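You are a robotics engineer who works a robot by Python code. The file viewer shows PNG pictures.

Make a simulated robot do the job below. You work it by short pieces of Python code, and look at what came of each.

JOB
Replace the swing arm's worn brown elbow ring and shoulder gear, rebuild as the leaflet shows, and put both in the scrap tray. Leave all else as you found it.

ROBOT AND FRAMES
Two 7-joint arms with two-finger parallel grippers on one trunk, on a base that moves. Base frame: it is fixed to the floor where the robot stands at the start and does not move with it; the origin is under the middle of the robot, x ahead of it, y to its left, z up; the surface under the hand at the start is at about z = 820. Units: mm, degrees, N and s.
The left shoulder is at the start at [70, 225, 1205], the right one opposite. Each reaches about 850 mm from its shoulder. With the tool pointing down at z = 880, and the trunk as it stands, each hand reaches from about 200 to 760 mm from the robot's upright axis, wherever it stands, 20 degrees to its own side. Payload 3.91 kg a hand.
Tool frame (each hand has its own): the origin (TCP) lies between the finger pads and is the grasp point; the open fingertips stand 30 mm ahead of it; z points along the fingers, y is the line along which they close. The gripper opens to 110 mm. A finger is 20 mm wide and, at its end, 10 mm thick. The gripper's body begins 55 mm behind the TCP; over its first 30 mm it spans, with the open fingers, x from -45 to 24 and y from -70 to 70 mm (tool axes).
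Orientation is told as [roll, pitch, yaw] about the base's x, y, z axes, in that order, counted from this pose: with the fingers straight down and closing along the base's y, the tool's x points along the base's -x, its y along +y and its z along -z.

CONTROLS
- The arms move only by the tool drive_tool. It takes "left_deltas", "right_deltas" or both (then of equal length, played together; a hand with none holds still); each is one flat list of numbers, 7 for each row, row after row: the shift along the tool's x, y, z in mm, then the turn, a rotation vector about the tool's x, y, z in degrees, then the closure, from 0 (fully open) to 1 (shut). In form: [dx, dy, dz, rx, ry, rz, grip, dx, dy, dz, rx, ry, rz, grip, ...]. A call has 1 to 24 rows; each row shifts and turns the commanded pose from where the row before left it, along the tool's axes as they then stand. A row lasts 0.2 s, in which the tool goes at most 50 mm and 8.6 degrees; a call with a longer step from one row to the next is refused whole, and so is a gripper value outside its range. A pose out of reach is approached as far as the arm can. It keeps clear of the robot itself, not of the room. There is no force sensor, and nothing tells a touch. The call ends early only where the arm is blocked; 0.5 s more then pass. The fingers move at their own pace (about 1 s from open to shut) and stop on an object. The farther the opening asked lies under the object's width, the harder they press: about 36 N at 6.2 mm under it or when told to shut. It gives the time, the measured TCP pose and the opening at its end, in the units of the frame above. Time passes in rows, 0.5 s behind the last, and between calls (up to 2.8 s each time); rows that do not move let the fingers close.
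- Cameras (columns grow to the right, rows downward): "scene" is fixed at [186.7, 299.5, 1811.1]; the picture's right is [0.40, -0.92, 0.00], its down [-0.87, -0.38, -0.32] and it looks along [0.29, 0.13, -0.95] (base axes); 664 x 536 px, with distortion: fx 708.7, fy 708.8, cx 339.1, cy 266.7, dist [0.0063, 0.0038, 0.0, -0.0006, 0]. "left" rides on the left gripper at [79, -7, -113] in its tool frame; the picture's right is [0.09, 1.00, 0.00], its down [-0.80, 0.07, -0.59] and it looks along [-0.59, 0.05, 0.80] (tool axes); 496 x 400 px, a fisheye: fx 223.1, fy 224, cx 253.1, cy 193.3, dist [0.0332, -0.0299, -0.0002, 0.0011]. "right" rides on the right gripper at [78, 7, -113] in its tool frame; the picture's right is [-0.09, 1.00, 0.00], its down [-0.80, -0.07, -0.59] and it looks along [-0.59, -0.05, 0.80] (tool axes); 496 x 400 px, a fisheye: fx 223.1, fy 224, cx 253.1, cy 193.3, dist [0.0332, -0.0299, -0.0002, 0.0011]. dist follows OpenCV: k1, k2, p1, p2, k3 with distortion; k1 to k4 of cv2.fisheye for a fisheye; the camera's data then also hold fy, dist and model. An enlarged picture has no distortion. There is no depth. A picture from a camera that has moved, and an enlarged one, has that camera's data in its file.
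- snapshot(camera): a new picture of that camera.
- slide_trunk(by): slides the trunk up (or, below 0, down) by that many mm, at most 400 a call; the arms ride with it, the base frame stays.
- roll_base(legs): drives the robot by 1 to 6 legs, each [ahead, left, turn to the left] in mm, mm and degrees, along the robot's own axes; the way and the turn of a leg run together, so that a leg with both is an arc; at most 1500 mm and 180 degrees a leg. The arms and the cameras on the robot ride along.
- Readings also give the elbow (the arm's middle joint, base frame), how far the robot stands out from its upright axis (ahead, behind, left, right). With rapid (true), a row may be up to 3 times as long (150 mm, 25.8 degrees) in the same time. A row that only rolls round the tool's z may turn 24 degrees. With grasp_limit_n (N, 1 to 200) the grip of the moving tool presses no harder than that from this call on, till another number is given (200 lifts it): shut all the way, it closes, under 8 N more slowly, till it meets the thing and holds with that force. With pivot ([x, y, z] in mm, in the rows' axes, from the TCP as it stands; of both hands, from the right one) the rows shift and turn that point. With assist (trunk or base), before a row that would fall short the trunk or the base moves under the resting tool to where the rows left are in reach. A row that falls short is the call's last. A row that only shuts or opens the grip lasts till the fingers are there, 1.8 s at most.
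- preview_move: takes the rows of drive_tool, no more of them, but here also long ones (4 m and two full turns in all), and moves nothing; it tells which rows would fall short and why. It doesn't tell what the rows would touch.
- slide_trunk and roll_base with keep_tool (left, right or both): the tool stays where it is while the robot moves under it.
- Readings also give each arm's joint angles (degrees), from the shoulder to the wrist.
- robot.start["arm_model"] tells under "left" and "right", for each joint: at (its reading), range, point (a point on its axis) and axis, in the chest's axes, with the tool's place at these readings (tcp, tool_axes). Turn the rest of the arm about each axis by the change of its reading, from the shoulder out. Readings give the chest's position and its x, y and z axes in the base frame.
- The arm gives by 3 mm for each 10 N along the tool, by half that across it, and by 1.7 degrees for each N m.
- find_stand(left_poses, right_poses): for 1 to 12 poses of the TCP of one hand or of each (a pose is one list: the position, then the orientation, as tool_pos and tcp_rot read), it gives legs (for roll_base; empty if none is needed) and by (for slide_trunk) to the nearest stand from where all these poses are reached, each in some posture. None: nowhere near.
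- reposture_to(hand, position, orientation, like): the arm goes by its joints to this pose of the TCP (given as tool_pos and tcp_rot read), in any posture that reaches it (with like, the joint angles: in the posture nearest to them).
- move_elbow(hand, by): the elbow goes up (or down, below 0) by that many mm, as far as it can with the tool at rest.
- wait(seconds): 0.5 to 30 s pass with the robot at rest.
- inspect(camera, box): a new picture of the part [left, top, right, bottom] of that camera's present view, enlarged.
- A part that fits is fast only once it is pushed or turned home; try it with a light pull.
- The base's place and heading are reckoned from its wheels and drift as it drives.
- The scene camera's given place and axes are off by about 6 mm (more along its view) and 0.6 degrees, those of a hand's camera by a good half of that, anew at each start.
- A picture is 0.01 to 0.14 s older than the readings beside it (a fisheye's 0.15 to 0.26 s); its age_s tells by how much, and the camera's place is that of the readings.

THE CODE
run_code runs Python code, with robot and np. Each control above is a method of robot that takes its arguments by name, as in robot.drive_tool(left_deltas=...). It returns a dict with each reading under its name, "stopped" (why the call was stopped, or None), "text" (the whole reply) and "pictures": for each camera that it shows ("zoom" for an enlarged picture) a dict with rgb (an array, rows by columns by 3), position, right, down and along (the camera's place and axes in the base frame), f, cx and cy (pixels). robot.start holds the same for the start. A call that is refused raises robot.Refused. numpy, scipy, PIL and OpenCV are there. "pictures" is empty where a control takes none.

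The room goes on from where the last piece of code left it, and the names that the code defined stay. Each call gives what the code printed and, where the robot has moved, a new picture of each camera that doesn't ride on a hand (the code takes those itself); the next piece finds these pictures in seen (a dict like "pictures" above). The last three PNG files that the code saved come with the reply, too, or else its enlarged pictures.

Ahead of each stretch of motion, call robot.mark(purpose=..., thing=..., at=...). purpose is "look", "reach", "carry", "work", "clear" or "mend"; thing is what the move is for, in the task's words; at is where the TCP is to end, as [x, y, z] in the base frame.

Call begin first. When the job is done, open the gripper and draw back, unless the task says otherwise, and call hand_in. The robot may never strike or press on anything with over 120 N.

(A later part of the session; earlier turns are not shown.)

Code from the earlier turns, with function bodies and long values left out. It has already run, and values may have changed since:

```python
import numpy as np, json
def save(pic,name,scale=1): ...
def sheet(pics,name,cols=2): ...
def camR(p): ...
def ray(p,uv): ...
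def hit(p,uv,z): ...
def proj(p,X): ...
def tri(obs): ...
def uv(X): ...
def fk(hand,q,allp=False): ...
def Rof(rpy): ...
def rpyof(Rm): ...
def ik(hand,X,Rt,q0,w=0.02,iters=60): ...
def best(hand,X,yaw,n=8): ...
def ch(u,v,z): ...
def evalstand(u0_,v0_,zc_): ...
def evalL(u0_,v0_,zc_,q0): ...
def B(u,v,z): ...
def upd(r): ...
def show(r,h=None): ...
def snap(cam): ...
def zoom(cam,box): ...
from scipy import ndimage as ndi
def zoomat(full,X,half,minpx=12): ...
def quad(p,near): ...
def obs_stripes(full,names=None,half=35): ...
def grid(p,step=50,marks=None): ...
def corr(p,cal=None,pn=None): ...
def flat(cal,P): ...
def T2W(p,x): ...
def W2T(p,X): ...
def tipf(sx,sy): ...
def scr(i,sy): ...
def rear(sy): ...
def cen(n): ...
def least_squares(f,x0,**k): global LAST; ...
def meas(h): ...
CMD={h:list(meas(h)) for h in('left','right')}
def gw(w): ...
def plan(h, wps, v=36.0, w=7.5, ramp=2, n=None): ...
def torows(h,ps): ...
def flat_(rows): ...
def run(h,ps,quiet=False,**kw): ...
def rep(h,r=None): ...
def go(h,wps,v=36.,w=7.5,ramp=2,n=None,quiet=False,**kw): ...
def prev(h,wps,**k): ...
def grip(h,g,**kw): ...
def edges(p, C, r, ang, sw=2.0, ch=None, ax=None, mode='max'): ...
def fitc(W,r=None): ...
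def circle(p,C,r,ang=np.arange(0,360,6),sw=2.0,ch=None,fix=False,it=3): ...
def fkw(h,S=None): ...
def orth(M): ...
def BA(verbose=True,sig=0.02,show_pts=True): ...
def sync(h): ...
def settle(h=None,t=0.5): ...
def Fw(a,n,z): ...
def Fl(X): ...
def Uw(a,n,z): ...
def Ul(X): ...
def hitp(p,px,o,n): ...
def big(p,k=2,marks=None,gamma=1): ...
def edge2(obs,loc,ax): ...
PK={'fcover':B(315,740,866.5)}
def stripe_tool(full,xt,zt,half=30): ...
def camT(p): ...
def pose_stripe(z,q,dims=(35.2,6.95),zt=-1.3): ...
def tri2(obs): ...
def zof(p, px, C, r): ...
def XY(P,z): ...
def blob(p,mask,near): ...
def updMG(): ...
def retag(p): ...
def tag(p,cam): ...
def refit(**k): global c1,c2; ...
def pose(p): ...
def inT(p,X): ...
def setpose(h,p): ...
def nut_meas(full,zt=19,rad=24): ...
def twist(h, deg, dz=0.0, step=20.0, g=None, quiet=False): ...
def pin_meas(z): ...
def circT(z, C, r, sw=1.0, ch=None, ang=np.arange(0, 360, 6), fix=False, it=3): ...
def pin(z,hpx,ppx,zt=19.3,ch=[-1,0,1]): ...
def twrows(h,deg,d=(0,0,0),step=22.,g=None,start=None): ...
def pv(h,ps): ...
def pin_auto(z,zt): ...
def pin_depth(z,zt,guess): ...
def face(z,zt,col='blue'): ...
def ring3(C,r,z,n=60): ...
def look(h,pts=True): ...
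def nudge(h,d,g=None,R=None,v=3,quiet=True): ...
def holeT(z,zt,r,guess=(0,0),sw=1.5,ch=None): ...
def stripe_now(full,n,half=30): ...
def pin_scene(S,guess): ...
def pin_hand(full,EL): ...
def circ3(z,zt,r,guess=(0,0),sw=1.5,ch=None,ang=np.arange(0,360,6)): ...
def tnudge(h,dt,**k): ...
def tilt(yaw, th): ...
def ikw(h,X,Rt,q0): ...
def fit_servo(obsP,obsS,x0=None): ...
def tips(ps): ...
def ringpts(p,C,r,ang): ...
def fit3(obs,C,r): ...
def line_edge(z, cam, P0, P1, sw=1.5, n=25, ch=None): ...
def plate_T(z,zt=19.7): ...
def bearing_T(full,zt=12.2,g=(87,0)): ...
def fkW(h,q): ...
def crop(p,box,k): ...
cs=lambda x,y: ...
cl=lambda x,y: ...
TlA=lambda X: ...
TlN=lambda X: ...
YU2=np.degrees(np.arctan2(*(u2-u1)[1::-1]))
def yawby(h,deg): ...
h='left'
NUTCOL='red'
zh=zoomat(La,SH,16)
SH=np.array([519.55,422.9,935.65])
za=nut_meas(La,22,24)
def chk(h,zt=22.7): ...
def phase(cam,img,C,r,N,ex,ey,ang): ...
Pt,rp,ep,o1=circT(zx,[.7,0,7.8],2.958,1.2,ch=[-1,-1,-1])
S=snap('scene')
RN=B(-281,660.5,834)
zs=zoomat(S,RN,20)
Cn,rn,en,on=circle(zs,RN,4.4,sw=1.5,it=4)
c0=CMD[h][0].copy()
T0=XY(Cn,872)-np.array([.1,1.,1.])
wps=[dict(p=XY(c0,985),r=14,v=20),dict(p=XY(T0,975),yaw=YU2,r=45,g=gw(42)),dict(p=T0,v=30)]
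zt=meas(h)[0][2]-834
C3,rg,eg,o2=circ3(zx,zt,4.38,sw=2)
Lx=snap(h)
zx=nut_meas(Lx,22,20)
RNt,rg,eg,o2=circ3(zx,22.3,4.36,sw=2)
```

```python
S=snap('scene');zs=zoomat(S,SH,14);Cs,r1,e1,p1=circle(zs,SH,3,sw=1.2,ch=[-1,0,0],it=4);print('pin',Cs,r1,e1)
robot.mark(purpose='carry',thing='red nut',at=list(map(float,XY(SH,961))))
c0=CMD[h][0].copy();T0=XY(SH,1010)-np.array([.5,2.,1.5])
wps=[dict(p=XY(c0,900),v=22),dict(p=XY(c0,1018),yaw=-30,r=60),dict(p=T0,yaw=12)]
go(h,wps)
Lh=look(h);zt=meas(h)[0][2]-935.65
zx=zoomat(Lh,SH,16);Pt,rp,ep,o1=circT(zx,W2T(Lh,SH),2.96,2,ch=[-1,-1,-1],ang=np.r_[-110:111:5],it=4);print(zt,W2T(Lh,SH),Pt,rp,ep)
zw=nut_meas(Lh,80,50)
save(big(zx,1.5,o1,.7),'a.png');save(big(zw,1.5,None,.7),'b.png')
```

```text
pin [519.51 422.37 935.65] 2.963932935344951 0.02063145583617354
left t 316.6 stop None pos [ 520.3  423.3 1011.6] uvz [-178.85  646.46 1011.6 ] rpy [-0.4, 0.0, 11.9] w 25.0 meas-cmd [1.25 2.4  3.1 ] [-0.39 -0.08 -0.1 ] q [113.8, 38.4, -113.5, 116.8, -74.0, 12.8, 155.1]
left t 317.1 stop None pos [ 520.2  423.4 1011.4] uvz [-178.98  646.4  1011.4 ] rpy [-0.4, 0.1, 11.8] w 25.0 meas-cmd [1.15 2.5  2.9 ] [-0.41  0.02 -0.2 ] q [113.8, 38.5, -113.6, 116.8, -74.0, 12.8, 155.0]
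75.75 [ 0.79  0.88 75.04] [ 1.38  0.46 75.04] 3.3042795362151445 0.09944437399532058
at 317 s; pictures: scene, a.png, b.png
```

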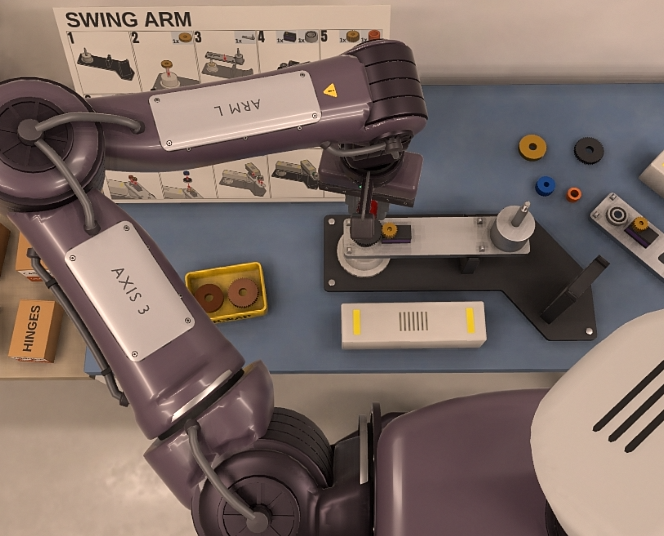

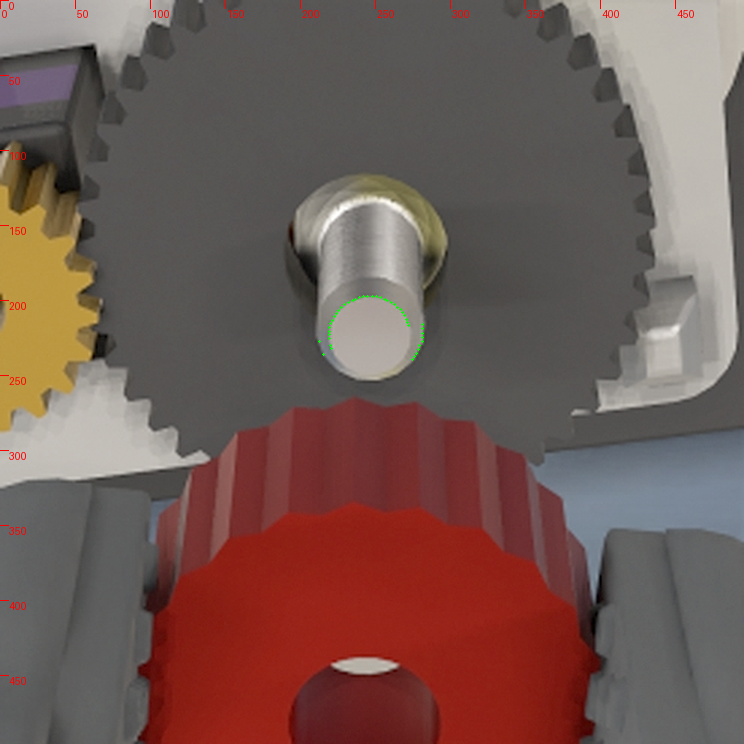

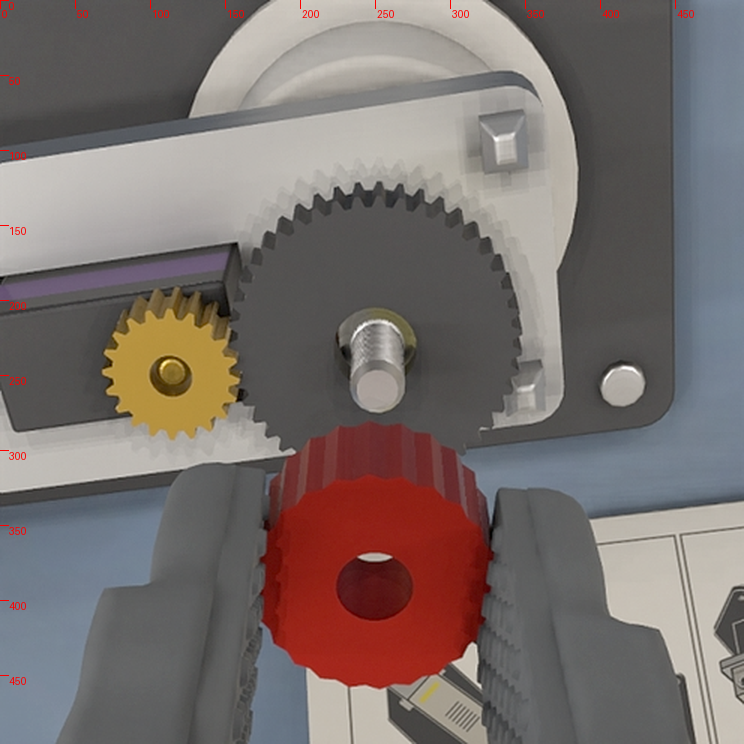

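```python
c=camT(zx)
Pt,rp,ep,o1=circT(zx,hit(c,[246.5,225],75.5),2.96,.45,ch=[-1,-1,-1],ang=np.r_[-120:121:5],it=3);print('pin',Pt,rp,ep)
zp=zoomat(Lh,T2W(Lh,hit(camT(zw),[114,250],89.5)),14)
Ph,rh,eh,o2=circT(zp,hit(camT(zw),[114,250],89.5),3.3,.7,ch=[1,1,0],it=3);print('pinion hole',Ph,rh,eh)
save({'rgb':np.hstack([big(zx,1.5,o1,.7)['rgb'],big(zp,1.5,o2,.7)['rgb']])},'a.png')
REFp=T2W(Lh,Pt)-T2W(Lh,Ph);print(REFp,T2W(Lh,Pt),np.linalg.norm(REFp[:2]))
```

```text
pin [ 1.58  0.23 75.5 ] 2.943234517431909 0.013778122387091862
pinion hole [ -4.64 -30.77  89.5 ] 3.2388089871974586 0.01250026697167983
[-12.42  29.18  13.78] [518.91 422.1  935.2 ] 31.71680187014907
at 317 s; pictures: a.png
```

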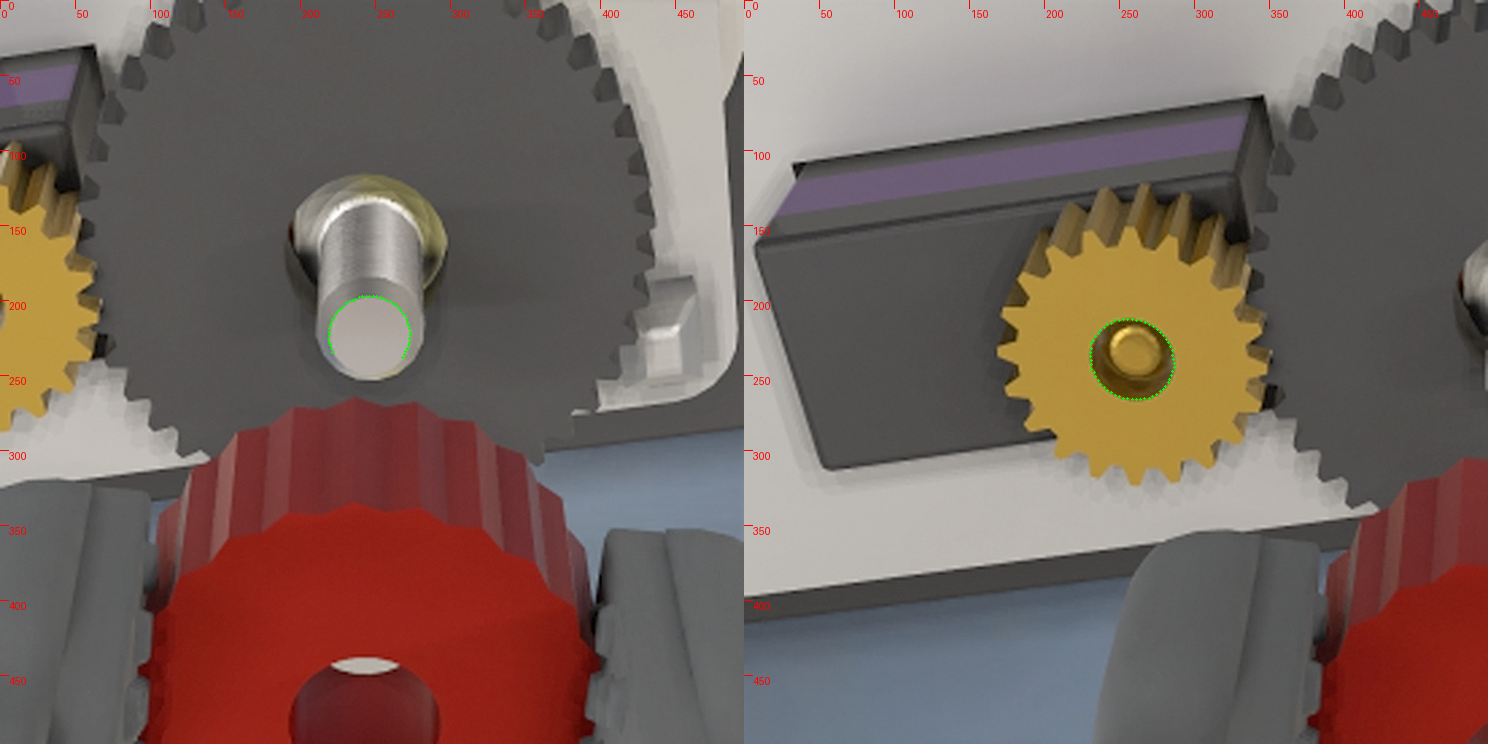

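```python
d=np.array([-1.0,-1.1,-36.3]);c0=CMD[h][0].copy()
go(h,[dict(p=c0+d*[1,1,.5]),dict(p=c0+d)],v=12)
Lx=look(h);G=W2T(Lx,T2W(Lh,Ph));zp=zoomat(Lx,T2W(Lx,G),12)
Ph2,rh2,eh,o2=circT(zp,G,3.24,1.2,ch=[1,1,0],it=4);print(G,'pinion hole',Ph2,rh2,eh)
o=camT(zp)['position'];Ph3=o+(Ph2-o)*rh/rh2;print('by size',Ph3)
for P_ in(Ph2,Ph3): print('pin in tool',W2T(Lx,T2W(Lx,P_)+REFp))
zw=nut_meas(Lx,40,45);print(circ3(zw,22,4.36,sw=1)[:3])
save({'rgb':np.hstack([big(zw,1.5,None,.7)['rgb'],big(zp,1.5,o2,.7)['rgb']])},'a.png')
```

```text
left t 318.7 stop None pos [521.2 421.5 973.7] uvz [-176.84  646.56  973.7 ] rpy [-0.2, -0.1, 12.2] w 25.0 meas-cmd [3.15 1.7  1.5 ] [-0.17 -0.14  0.2 ] q [110.1, 37.3, -116.6, 116.1, -70.2, 8.1, 155.5]
left t 319.2 stop None pos [521.1 421.5 973.7] uvz [-176.88  646.47  973.7 ] rpy [-0.2, -0.1, 12.2] w 25.0 meas-cmd [3.05 1.7  1.5 ] [-0.17 -0.14  0.2 ] q [110.1, 37.3, -116.6, 116.1, -70.2, 8.0, 155.5]
[ -5.13 -29.96  52.62] pinion hole [ -5.5  -30.14  52.62] 3.2152417881631146 0.0296058995219306
by size [ -6.12 -30.31  53.87]
pin in tool [ 0.48  0.95 38.71]
pin in tool [-0.14  0.78 39.96]
(array([ 0.05, -0.13, 21.67]), np.float64(4.370240737540393), np.float64(0.019198706689834033))
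at 319 s; pictures: scene, a.png
```

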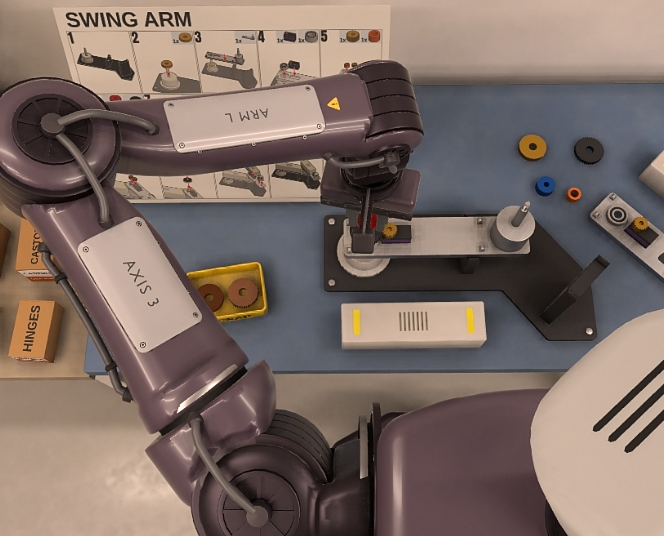

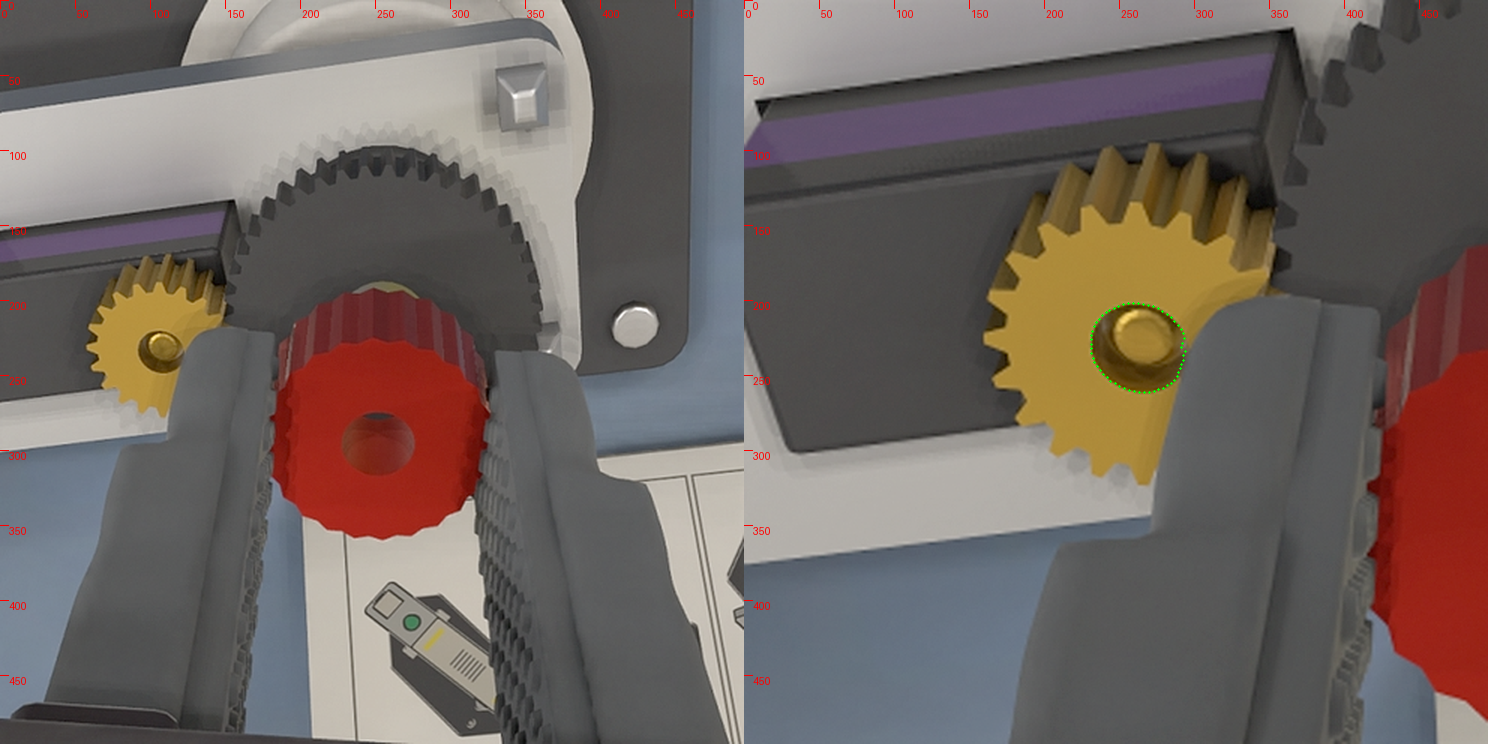

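```python
c0=CMD[h][0].copy();dd_=CMD[h][1]@np.array([.6,1.0,0])
go(h,[dict(p=c0+dd_+[0,0,-1.5]),dict(p=c0+dd_+[0,0,-13.5])],v=2.6,ramp=1)
Lx=look(h);zx=nut_meas(Lx,22,20)
H,rh_,e,o1=circT(zx,[0,-.1,22],4.36,.6);print(H,rh_,e)
G=W2T(Lx,T2W(Lh,Ph));print(G)
save(big(zx,1.5,o1,.6),'a.png');save(big(nut_meas(Lx,30,45),1.5,None,.7),'b.png')
```

```text
left t 320.8 stop None pos [518.5 422.5 962.7] uvz [-178.84  644.49  962.7 ] rpy [-0.2, -0.2, 12.2] w 25.0 meas-cmd [1.24 1.85 4.  ] [-0.15 -0.24  0.2 ] q [108.6, 37.4, -117.3, 115.9, -69.2, 6.2, 155.2]
left t 321.3 stop None pos [518.5 422.4 962.4] uvz [-178.75  644.45  962.4 ] rpy [-0.2, -0.2, 12.2] w 25.0 meas-cmd [1.24 1.75 3.7 ] [-0.15 -0.24  0.2 ] q [108.5, 37.4, -117.3, 115.9, -69.2, 6.1, 155.2]
[-0.17 -0.12 22.  ] 4.376410780995999 0.013425222061547615
[ -5.33 -31.26  41.02]
at 321 s; pictures: scene, a.png, b.png
```

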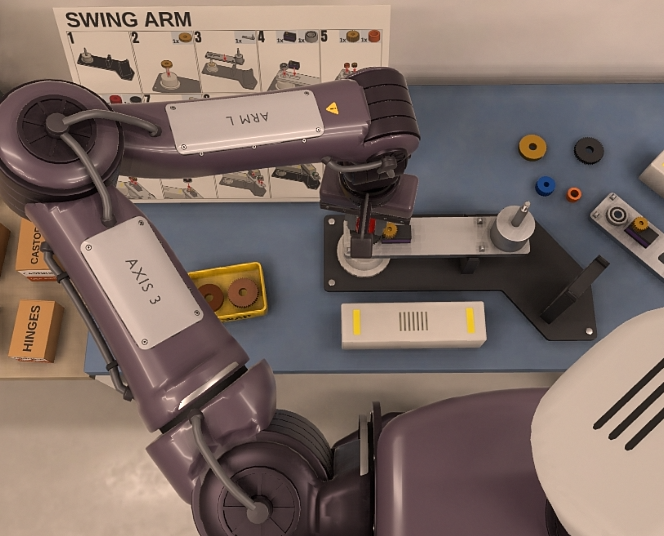

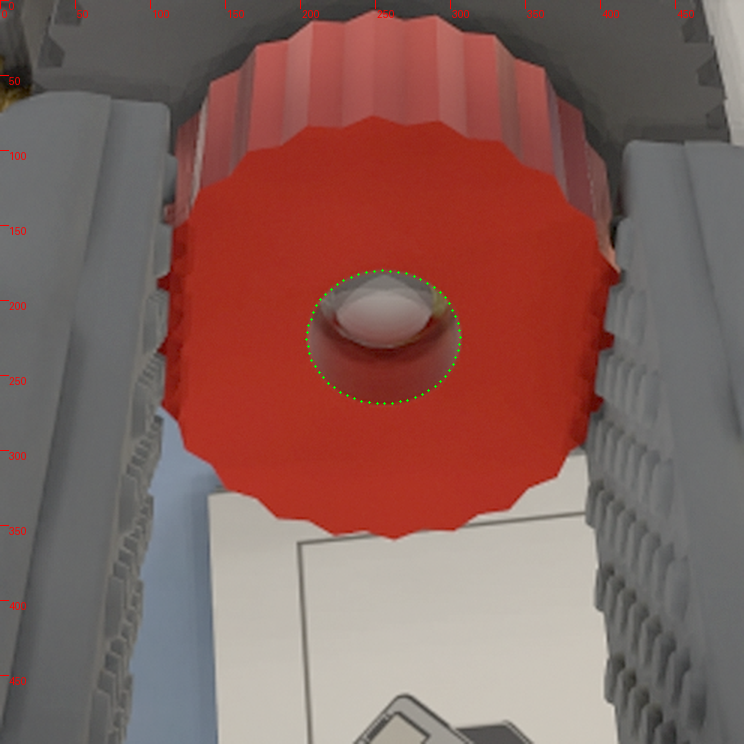

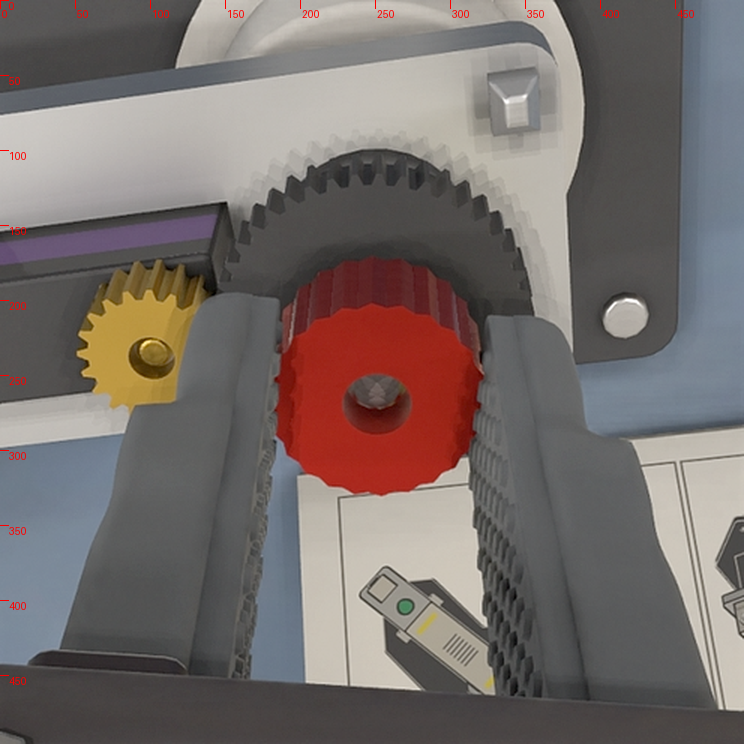

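```python
def pdepth(z,zt,guess=(0,0)):
    c=camT(z);best=None
    for gx in(-1.2,0,1.2):
        for gy in(-1.2,0,1.2):
            H,rh,e,o1=circT(z,[guess[0]+gx,guess[1]+gy,zt],4.36,.9,ang=np.arange(0,360,10),it=3)
            sc=e+abs(rh-4.36)*.3
            if best is None or sc<best[0]: best=(sc,H,rh,e,o1)
    _,H,rh,e,o1=best
    im=ndi.gaussian_filter(z['rgb'][...,1].astype(float),.8)
    ds=np.arange(-2.2,9,.05);sc=[];a=np.radians(np.arange(140,221,5));e_=np.c_[np.cos(a),np.sin(a),0*a]
    for d in ds:
        f=lambda r:(lambda px:ndi.map_coordinates(im,[px[:,1],px[:,0]],order=1))(proj(c,H+[0,0,d]+r*e_))
        sc.append((f(2.85)-f(3.15)).mean())
    d=ds[np.argmax(sc)];o=c['position'];H3=o+(H-o)*4.36/rh
    print('hole',H,round(rh,3),round(e,3),'by size',H3,'pin above nut top %.2f'%-d,'score',round(max(sc)))
    return np.r_[o1,proj(c,H+[0,0,d]+3*e_)],-d,H3
def chk(h,zt=22.):
    Lx=snap(h);zx=nut_meas(Lx,22,20);m,dd,H3=pdepth(zx,zt);return Lx,zx,m,dd,H3
pdepth(zx,22);pdepth(za,22.7)
robot.mark(purpose='work',thing='red nut',at=list(map(float,XY(SH,956.5))))
run(h,twrows(h,-304,d=(0,0,-1.2)))
Lx,zx,m,dd,H3=chk(h)
save(big(zx,1.5,m,.7),'a.png')
```

```text
hole [-0.17 -0.12 22.  ] 4.379 0.009 by size [ 0.18 -0.15 21.38] pin above nut top -4.05 score 19
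hole [-0.52 -0.08 22.7 ] 4.363 0.03 by size [-0.47 -0.08 22.6 ] pin above nut top 0.30 score 105
left t 324.7 stop None pos [519.2 422.5 958.8] uvz [-178.56  645.13  958.8 ] rpy [-0.2, 0.0, 68.1] w 25.0 meas-cmd [1.94 1.85 1.3 ] [-0.07 -0.19  0.1 ] q [118.7, 31.4, -130.7, 117.0, -57.3, 10.7, -145.1]
hole [-0.15 -0.13 22.  ] 4.364 0.012 by size [-0.07 -0.13 21.87] pin above nut top -2.85 score 102
at 325 s; pictures: scene, a.png
```

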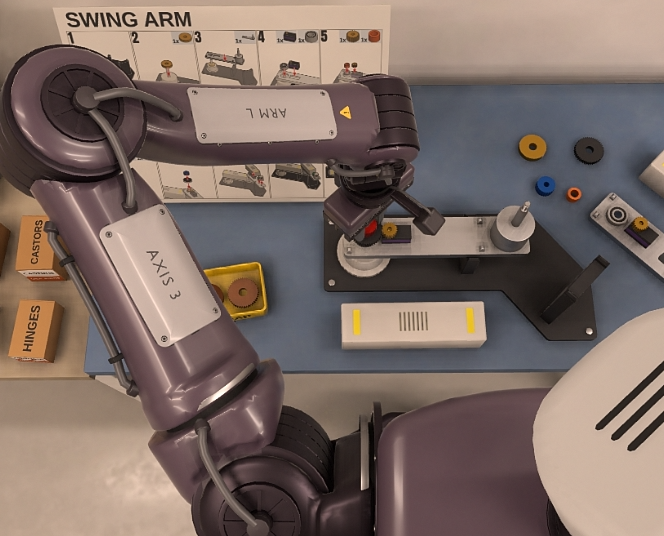

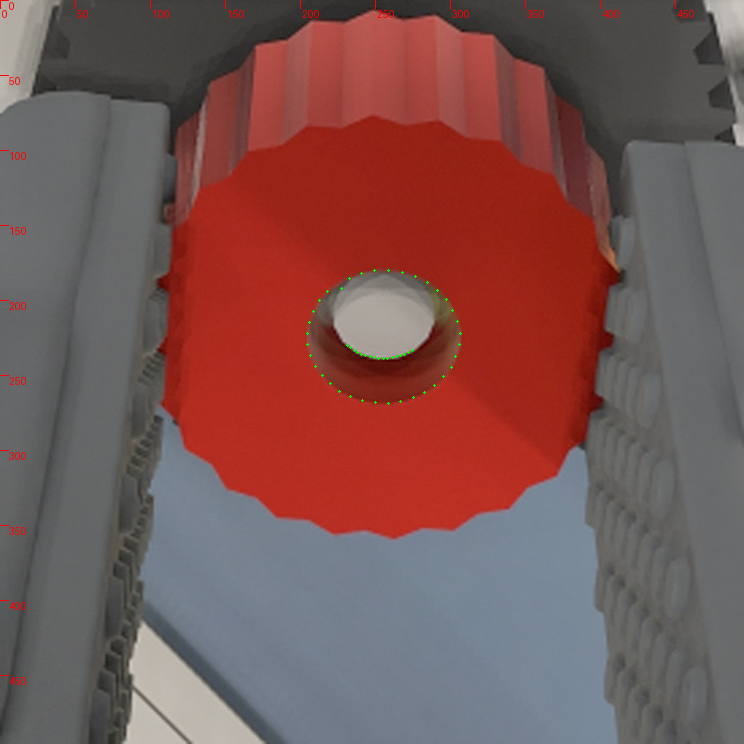

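```python
for k in range(3):
    grip(h,gw(35),quiet=True)
    run(h,twrows(h,304,d=(0,0,.75)))
    Lx,zx,m,dd,H3=chk(h)
    if np.hypot(*H3[:2])>2.6: print('off centre');break
    grip(h,1.0,quiet=True)
    r=run(h,twrows(h,-304,d=(0,0,-1.05)))
    Lx,zx,m,dd,H3=chk(h)
    if r['stopped']: break
save(big(zx,1.5,m,.7),'a.png');save(big(Lx,2),'b.png')
```

```text
left t 328.9 stop None pos [517.2 422.1 960.1] uvz [-179.    643.13  960.1 ] rpy [0.0, 0.0, 12.3] w 35.3 meas-cmd [-0.06  1.45  1.85] [0.  0.  0.3] q [103.9, 38.7, -112.2, 115.1, -73.3, 4.1, 154.1]
hole [-1.05 -0.95 22.  ] 4.334 0.011 by size [-1.53 -0.91 22.83] pin above nut top -2.85 score 91
left t 333.1 stop None pos [518.9 422.1 960.5] uvz [-178.31  644.69  960.5 ] rpy [-0.4, 0.1, 67.8] w 26.0 meas-cmd [1.64 1.45 3.3 ] [-0.24 -0.33 -0.2 ] q [119.1, 31.5, -130.7, 117.4, -57.1, 10.8, -145.2]
hole [-0.78 -0.21 22.  ] 4.316 0.012 by size [-1.59 -0.14 23.42] pin above nut top -1.80 score 110
left t 337.4 stop None pos [518.6 421.4 962.5] uvz [-177.79  644.14  962.5 ] rpy [0.2, 0.1, 12.4] w 35.0 meas-cmd [1.34 0.75 4.55] [0.17 0.14 0.4 ] q [106.8, 37.6, -115.1, 115.4, -71.2, 5.5, 155.0]
hole [ 0.77 -0.6  22.  ] 4.278 0.009 by size [-0.73 -0.47 24.66] pin above nut top -1.85 score 108
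left t 341.5 stop None pos [519.1 420.8 960.1] uvz [-177.04  644.35  960.1 ] rpy [-0.1, 0.2, 68.2] w 26.9 meas-cmd [1.84 0.15 3.2 ] [-0.22 -0.02  0.2 ] q [118.9, 31.5, -130.7, 117.0, -57.3, 11.1, -145.2]
hole [ 0.51 -0.26 22.  ] 4.285 0.011 by size [-0.88 -0.13 24.46] pin above nut top -0.75 score 112
left t 346.0 stop None pos [519.2 421.6 960.5] uvz [-177.74  644.77  960.5 ] rpy [0.1, 0.1, 12.1] w 34.8 meas-cmd [1.94 0.95 2.85] [0.08 0.12 0.1 ] q [103.7, 38.5, -111.9, 115.0, -73.6, 4.0, 154.0]
hole [ 0.58 -0.24 22.  ] 4.218 0.012 by size [-2.09  0.   26.71] pin above nut top -0.80 score 108
left t 349.9 stop None pos [518.7 422.1 960.2] uvz [-178.4   644.51  960.2 ] rpy [-0.3, 0.0, 68.0] w 26.3 meas-cmd [1.44 1.45 3.6 ] [-0.11 -0.28  0.  ] q [118.7, 31.7, -130.4, 117.2, -57.5, 10.7, -145.2]
hole [ 0.48 -0.32 22.  ] 4.247 0.022 by size [-1.62 -0.13 25.71] pin above nut top 0.20 score 113
at 350 s; pictures: scene, a.png, b.png
```

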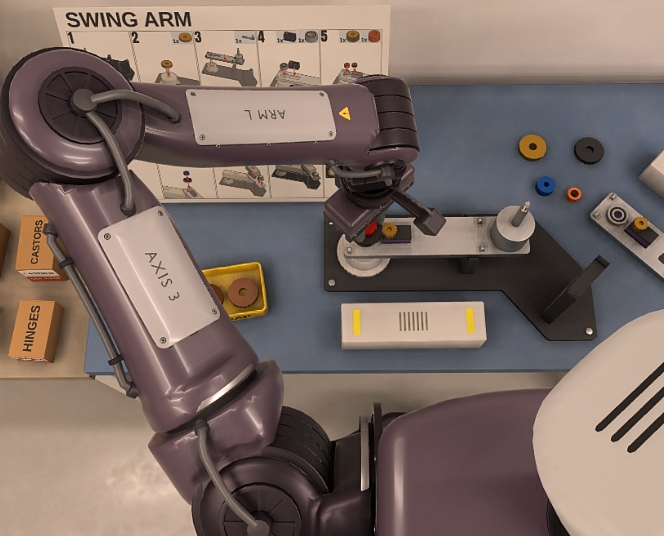

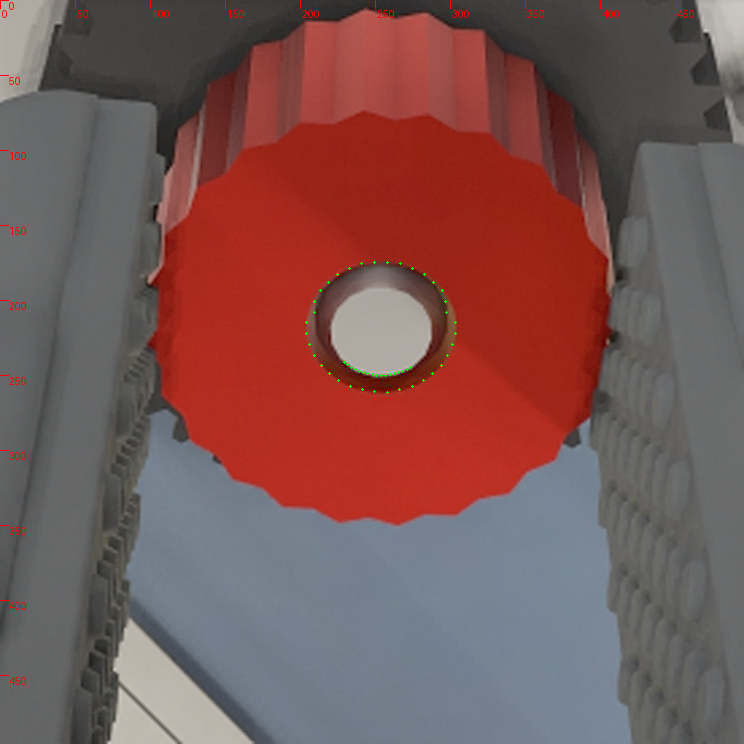

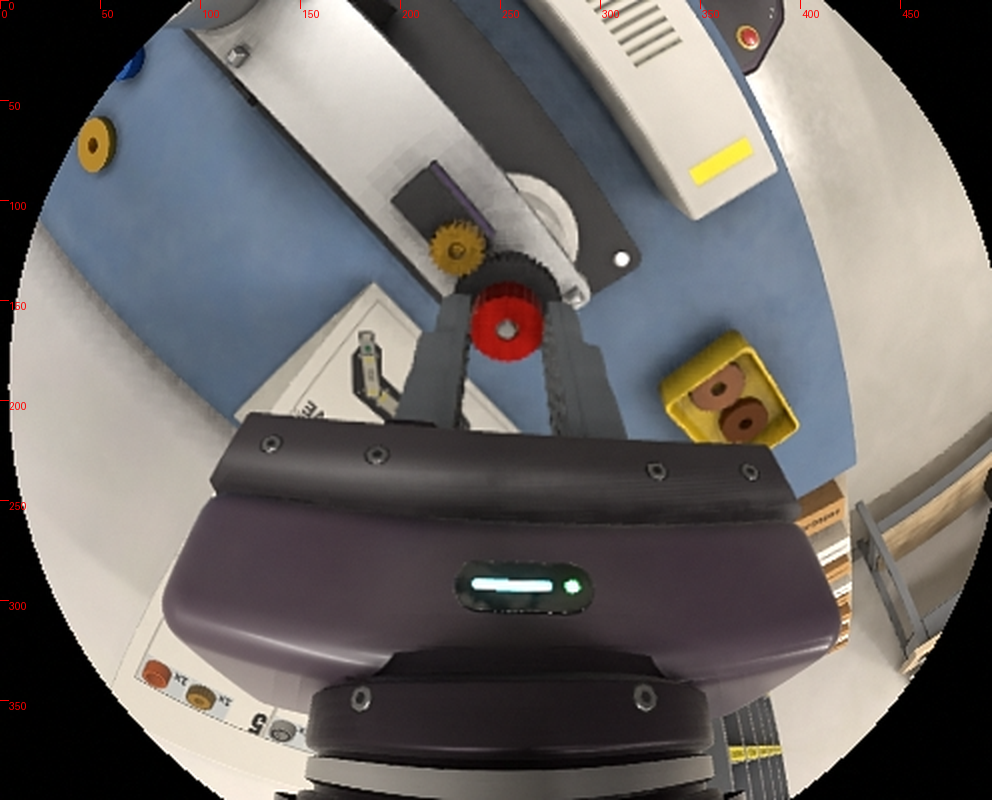

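```python
grip(h,gw(35),quiet=True)
run(h,twrows(h,315,d=(0.3,0,-2.2)))
Lx,zx,m,dd,H3=chk(h)
grip(h,1.0,quiet=True)
Lx,zx0,m0,dd,H3=chk(h)
r=run(h,twrows(h,-290,d=(0,0,-1.0))+twrows(h,-44,d=(0,0,-.1),step=10,start=twrows(h,-290,d=(0,0,-1.0))[-1][:2]))
Lx=look(h);zx=nut_meas(Lx,22,20);m,dd,H3=pdepth(zx,22)
save({'rgb':np.hstack([big(zx0,1.5,m0,.7)['rgb'],big(zx,1.5,m,.7)['rgb']])},'a.png');save(big(Lx,2),'b.png')
```

```text
left t 354.2 stop None pos [518.4 422.  956.7] uvz [-178.42  644.19  956.7 ] rpy [0.2, 0.0, 23.3] w 35.2 meas-cmd [0.84 1.35 2.3 ] [0.18 0.08 0.3 ] q [102.1, 38.8, -110.5, 114.6, -74.5, 3.0, 164.6]
hole [-1.01 -0.87 22.  ] 4.335 0.023 by size [-1.47 -0.83 22.8 ] pin above nut top 0.35 score 101
hole [-0.29 -0.18 22.  ] 4.319 0.017 by size [-1.05 -0.11 23.32] pin above nut top 0.30 score 110
left t 359.8 stop None pos [518.3 422.8 957. ] uvz [-179.2   644.42  957.  ] rpy [-0.5, -0.1, 49.6] w 26.7 meas-cmd [0.74 2.15 3.7 ] [-0.25 -0.44  0.6 ] q [119.0, 31.1, -131.9, 117.1, -55.9, 10.4, -163.4]
left t 360.3 stop None pos [518.3 422.8 957. ] uvz [-179.2   644.42  957.  ] rpy [-0.5, -0.2, 49.5] w 26.7 meas-cmd [0.74 2.15 3.7 ] [-0.17 -0.51  0.5 ] q [119.1, 31.1, -131.9, 117.1, -55.9, 10.4, -163.5]
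hole [ 0.09 -0.17 22.  ] 4.308 0.047 by size [-0.87 -0.08 23.68] pin above nut top 1.10 score 93
at 360 s; pictures: scene, a.png, b.png
```

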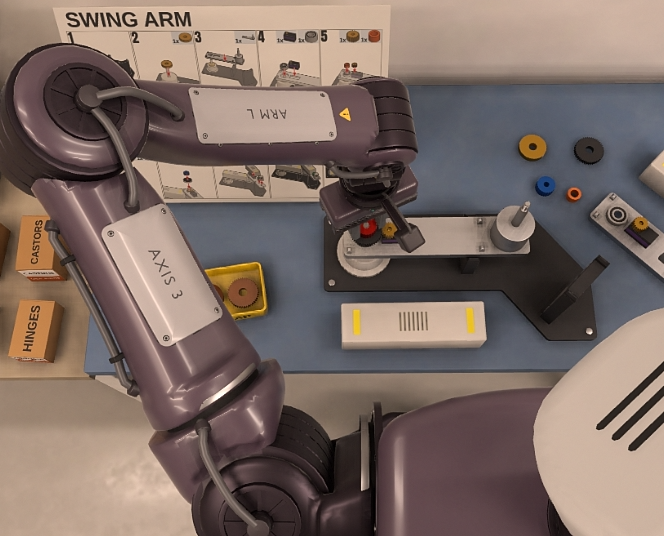

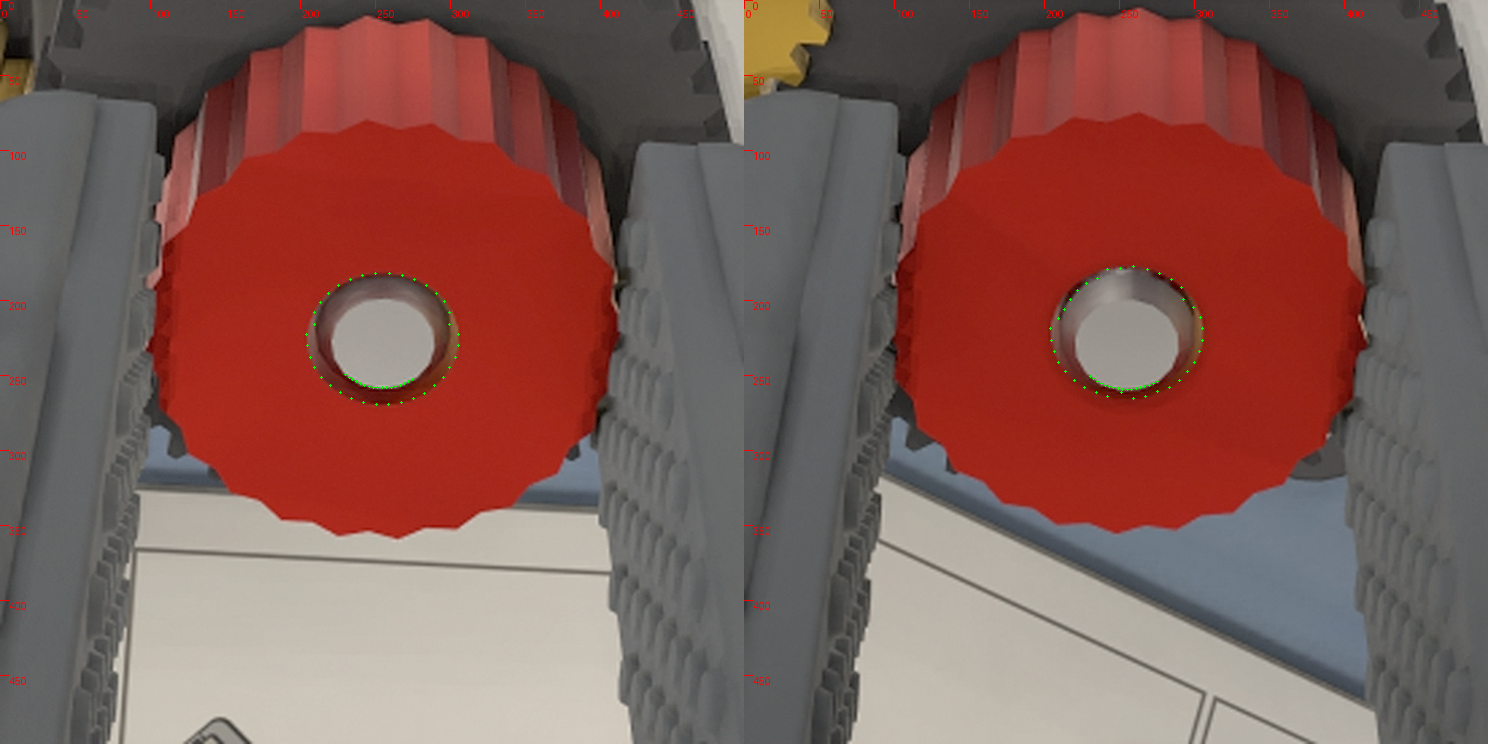

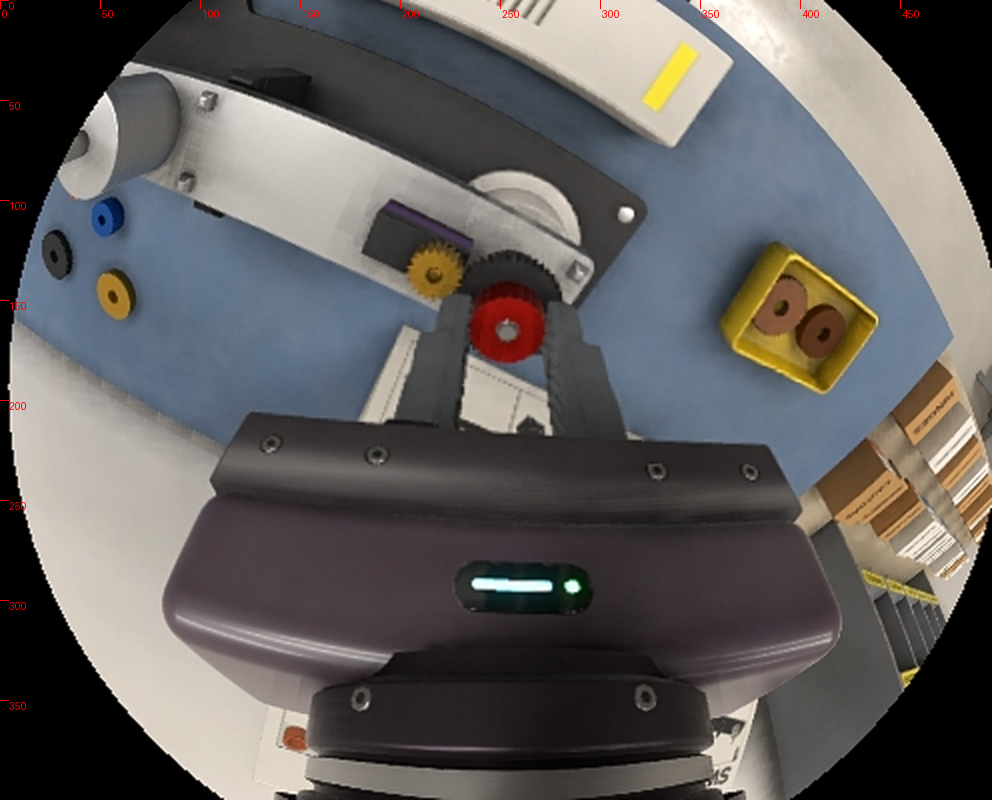

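```python
zq=nut_meas(Lx,23.5,9);m,dd=pin_depth(zx,23.5,0)
def pdepth2(z,zt,guess):
    c=camT(z)
    H,rh,e,o1=circT(z,[guess[0],guess[1],zt],4.36,.35,ang=np.r_[60:300:4],it=3)
    P,rp,ep,o2=circT(z,[H[0]-.7,H[1],zt],2.96,.8,ang=np.r_[90:270:4],ch=[0,-1,-1],it=4)
    o=c['position'];k=(H[0]-o[0])/(P[0]-o[0]);d=(zt-o[2])*(1-k)
    print('hole',H,round(rh,3),round(e,3),'pin',P,round(rp,3),round(ep,3),'stand-out %.2f'%d);return np.r_[o1,o2]
m=pdepth2(zq,23.5,(-.8,-.1));pdepth2(za,22.7,(-.5,-.1));pdepth2(zx0,23.3,(-1.05,-.1))
print(face(zx,23.5,'red'))
save(big(zq,1.5,m,.7),'a.png')
S=snap('scene');zs=zoomat(S,SH,14);save(big(zs,1,None,.7),'b.png')
```

```text
hole [-0.72 -0.13 23.5 ] 4.39 pin above nut top 1.25 score 62
hole [-0.75 -0.11 23.5 ] 4.375 0.024 pin [-1.47 -0.07 23.5 ] 3.004 0.016 stand-out 1.25
hole [-0.67 -0.09 22.7 ] 4.252 0.056 pin [-0.71 -0.05 22.7 ] 2.988 0.018 stand-out 0.05
hole [-1.07 -0.1  23.3 ] 4.333 0.021 pin [-1.28 -0.08 23.3 ] 2.968 0.013 stand-out 0.38
(array([-0.65, -0.14]), np.float64(13.634168269189377), np.float64(0.14139873754753918))
at 360 s; pictures: a.png, b.png
```

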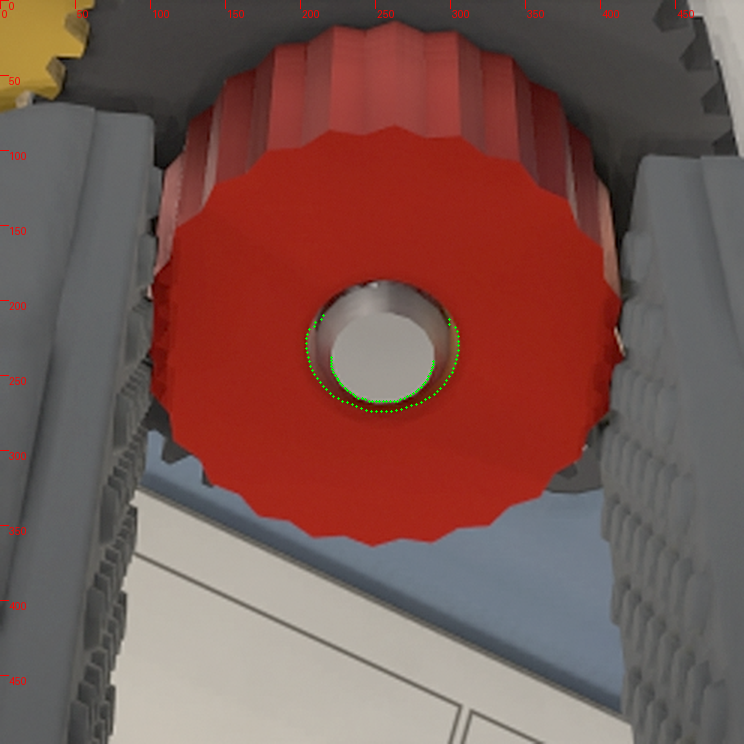

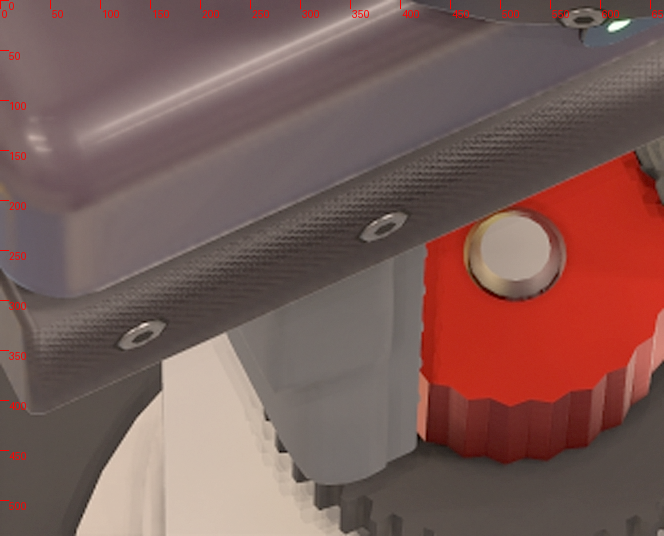

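```python
G=W2T(zh,SH);print(G)
def pdepth3(z,zt,guess):
    # nut centre from its 24-ridged rim, pin centre from its flat top
    c=camT(z);cc,r,e=face(z,zt,'red') if NUTCOL=='red' else face(z,zt,'blue')
    H,rh,e,o1=circT(z,[cc[0],cc[1],zt],4.38,.25,ang=np.r_[0:360:4],ch=[1,-1,-1] if NUTCOL=='red' else [-1,-1,1],it=2)
    P,rp,ep,o2=circT(z,[H[0]-.6,H[1],zt],2.98,.5,ang=np.r_[0:360:4],ch=[0,-1,-1] if NUTCOL=='red' else [-1,-1,0],it=3)
    o=c['position'];f=lambda x:(zt-o[2])*(1-(x-o[0])/(P[0]-o[0]))
    print('rim',cc.round(2),round(r,2),'hole',H,round(rh,3),round(e,3),'pin',P,round(rp,3),round(ep,3),'stand-out %.2f (hole) %.2f (rim)'%(f(H[0]),f(cc[0])));return np.r_[o1,o2]
m1=pdepth3(zh,55.,0);zq=nut_meas(Lx,23.5,17);m2=pdepth3(zq,23.5,0)
save({'rgb':np.hstack([big(zh,2,m1,.7)['rgb'],big(zq,2,m2,.7)['rgb']])},'a.png')
```

```text
[ 2.06 -0.19 53.13]
rim [ 1.53 -0.08] 13.61 hole [ 1.43 -0.09 55.  ] 4.366 0.037 pin [ 0.85 -0.04 55.  ] 2.99 0.015 stand-out 1.28 (hole) 1.50 (rim)
rim [-0.64 -0.13] 13.62 hole [-0.73 -0.12 23.5 ] 4.371 0.037 pin [-1.48 -0.08 23.5 ] 2.998 0.018 stand-out 1.30 (hole) 1.46 (rim)
at 360 s; pictures: a.png
```

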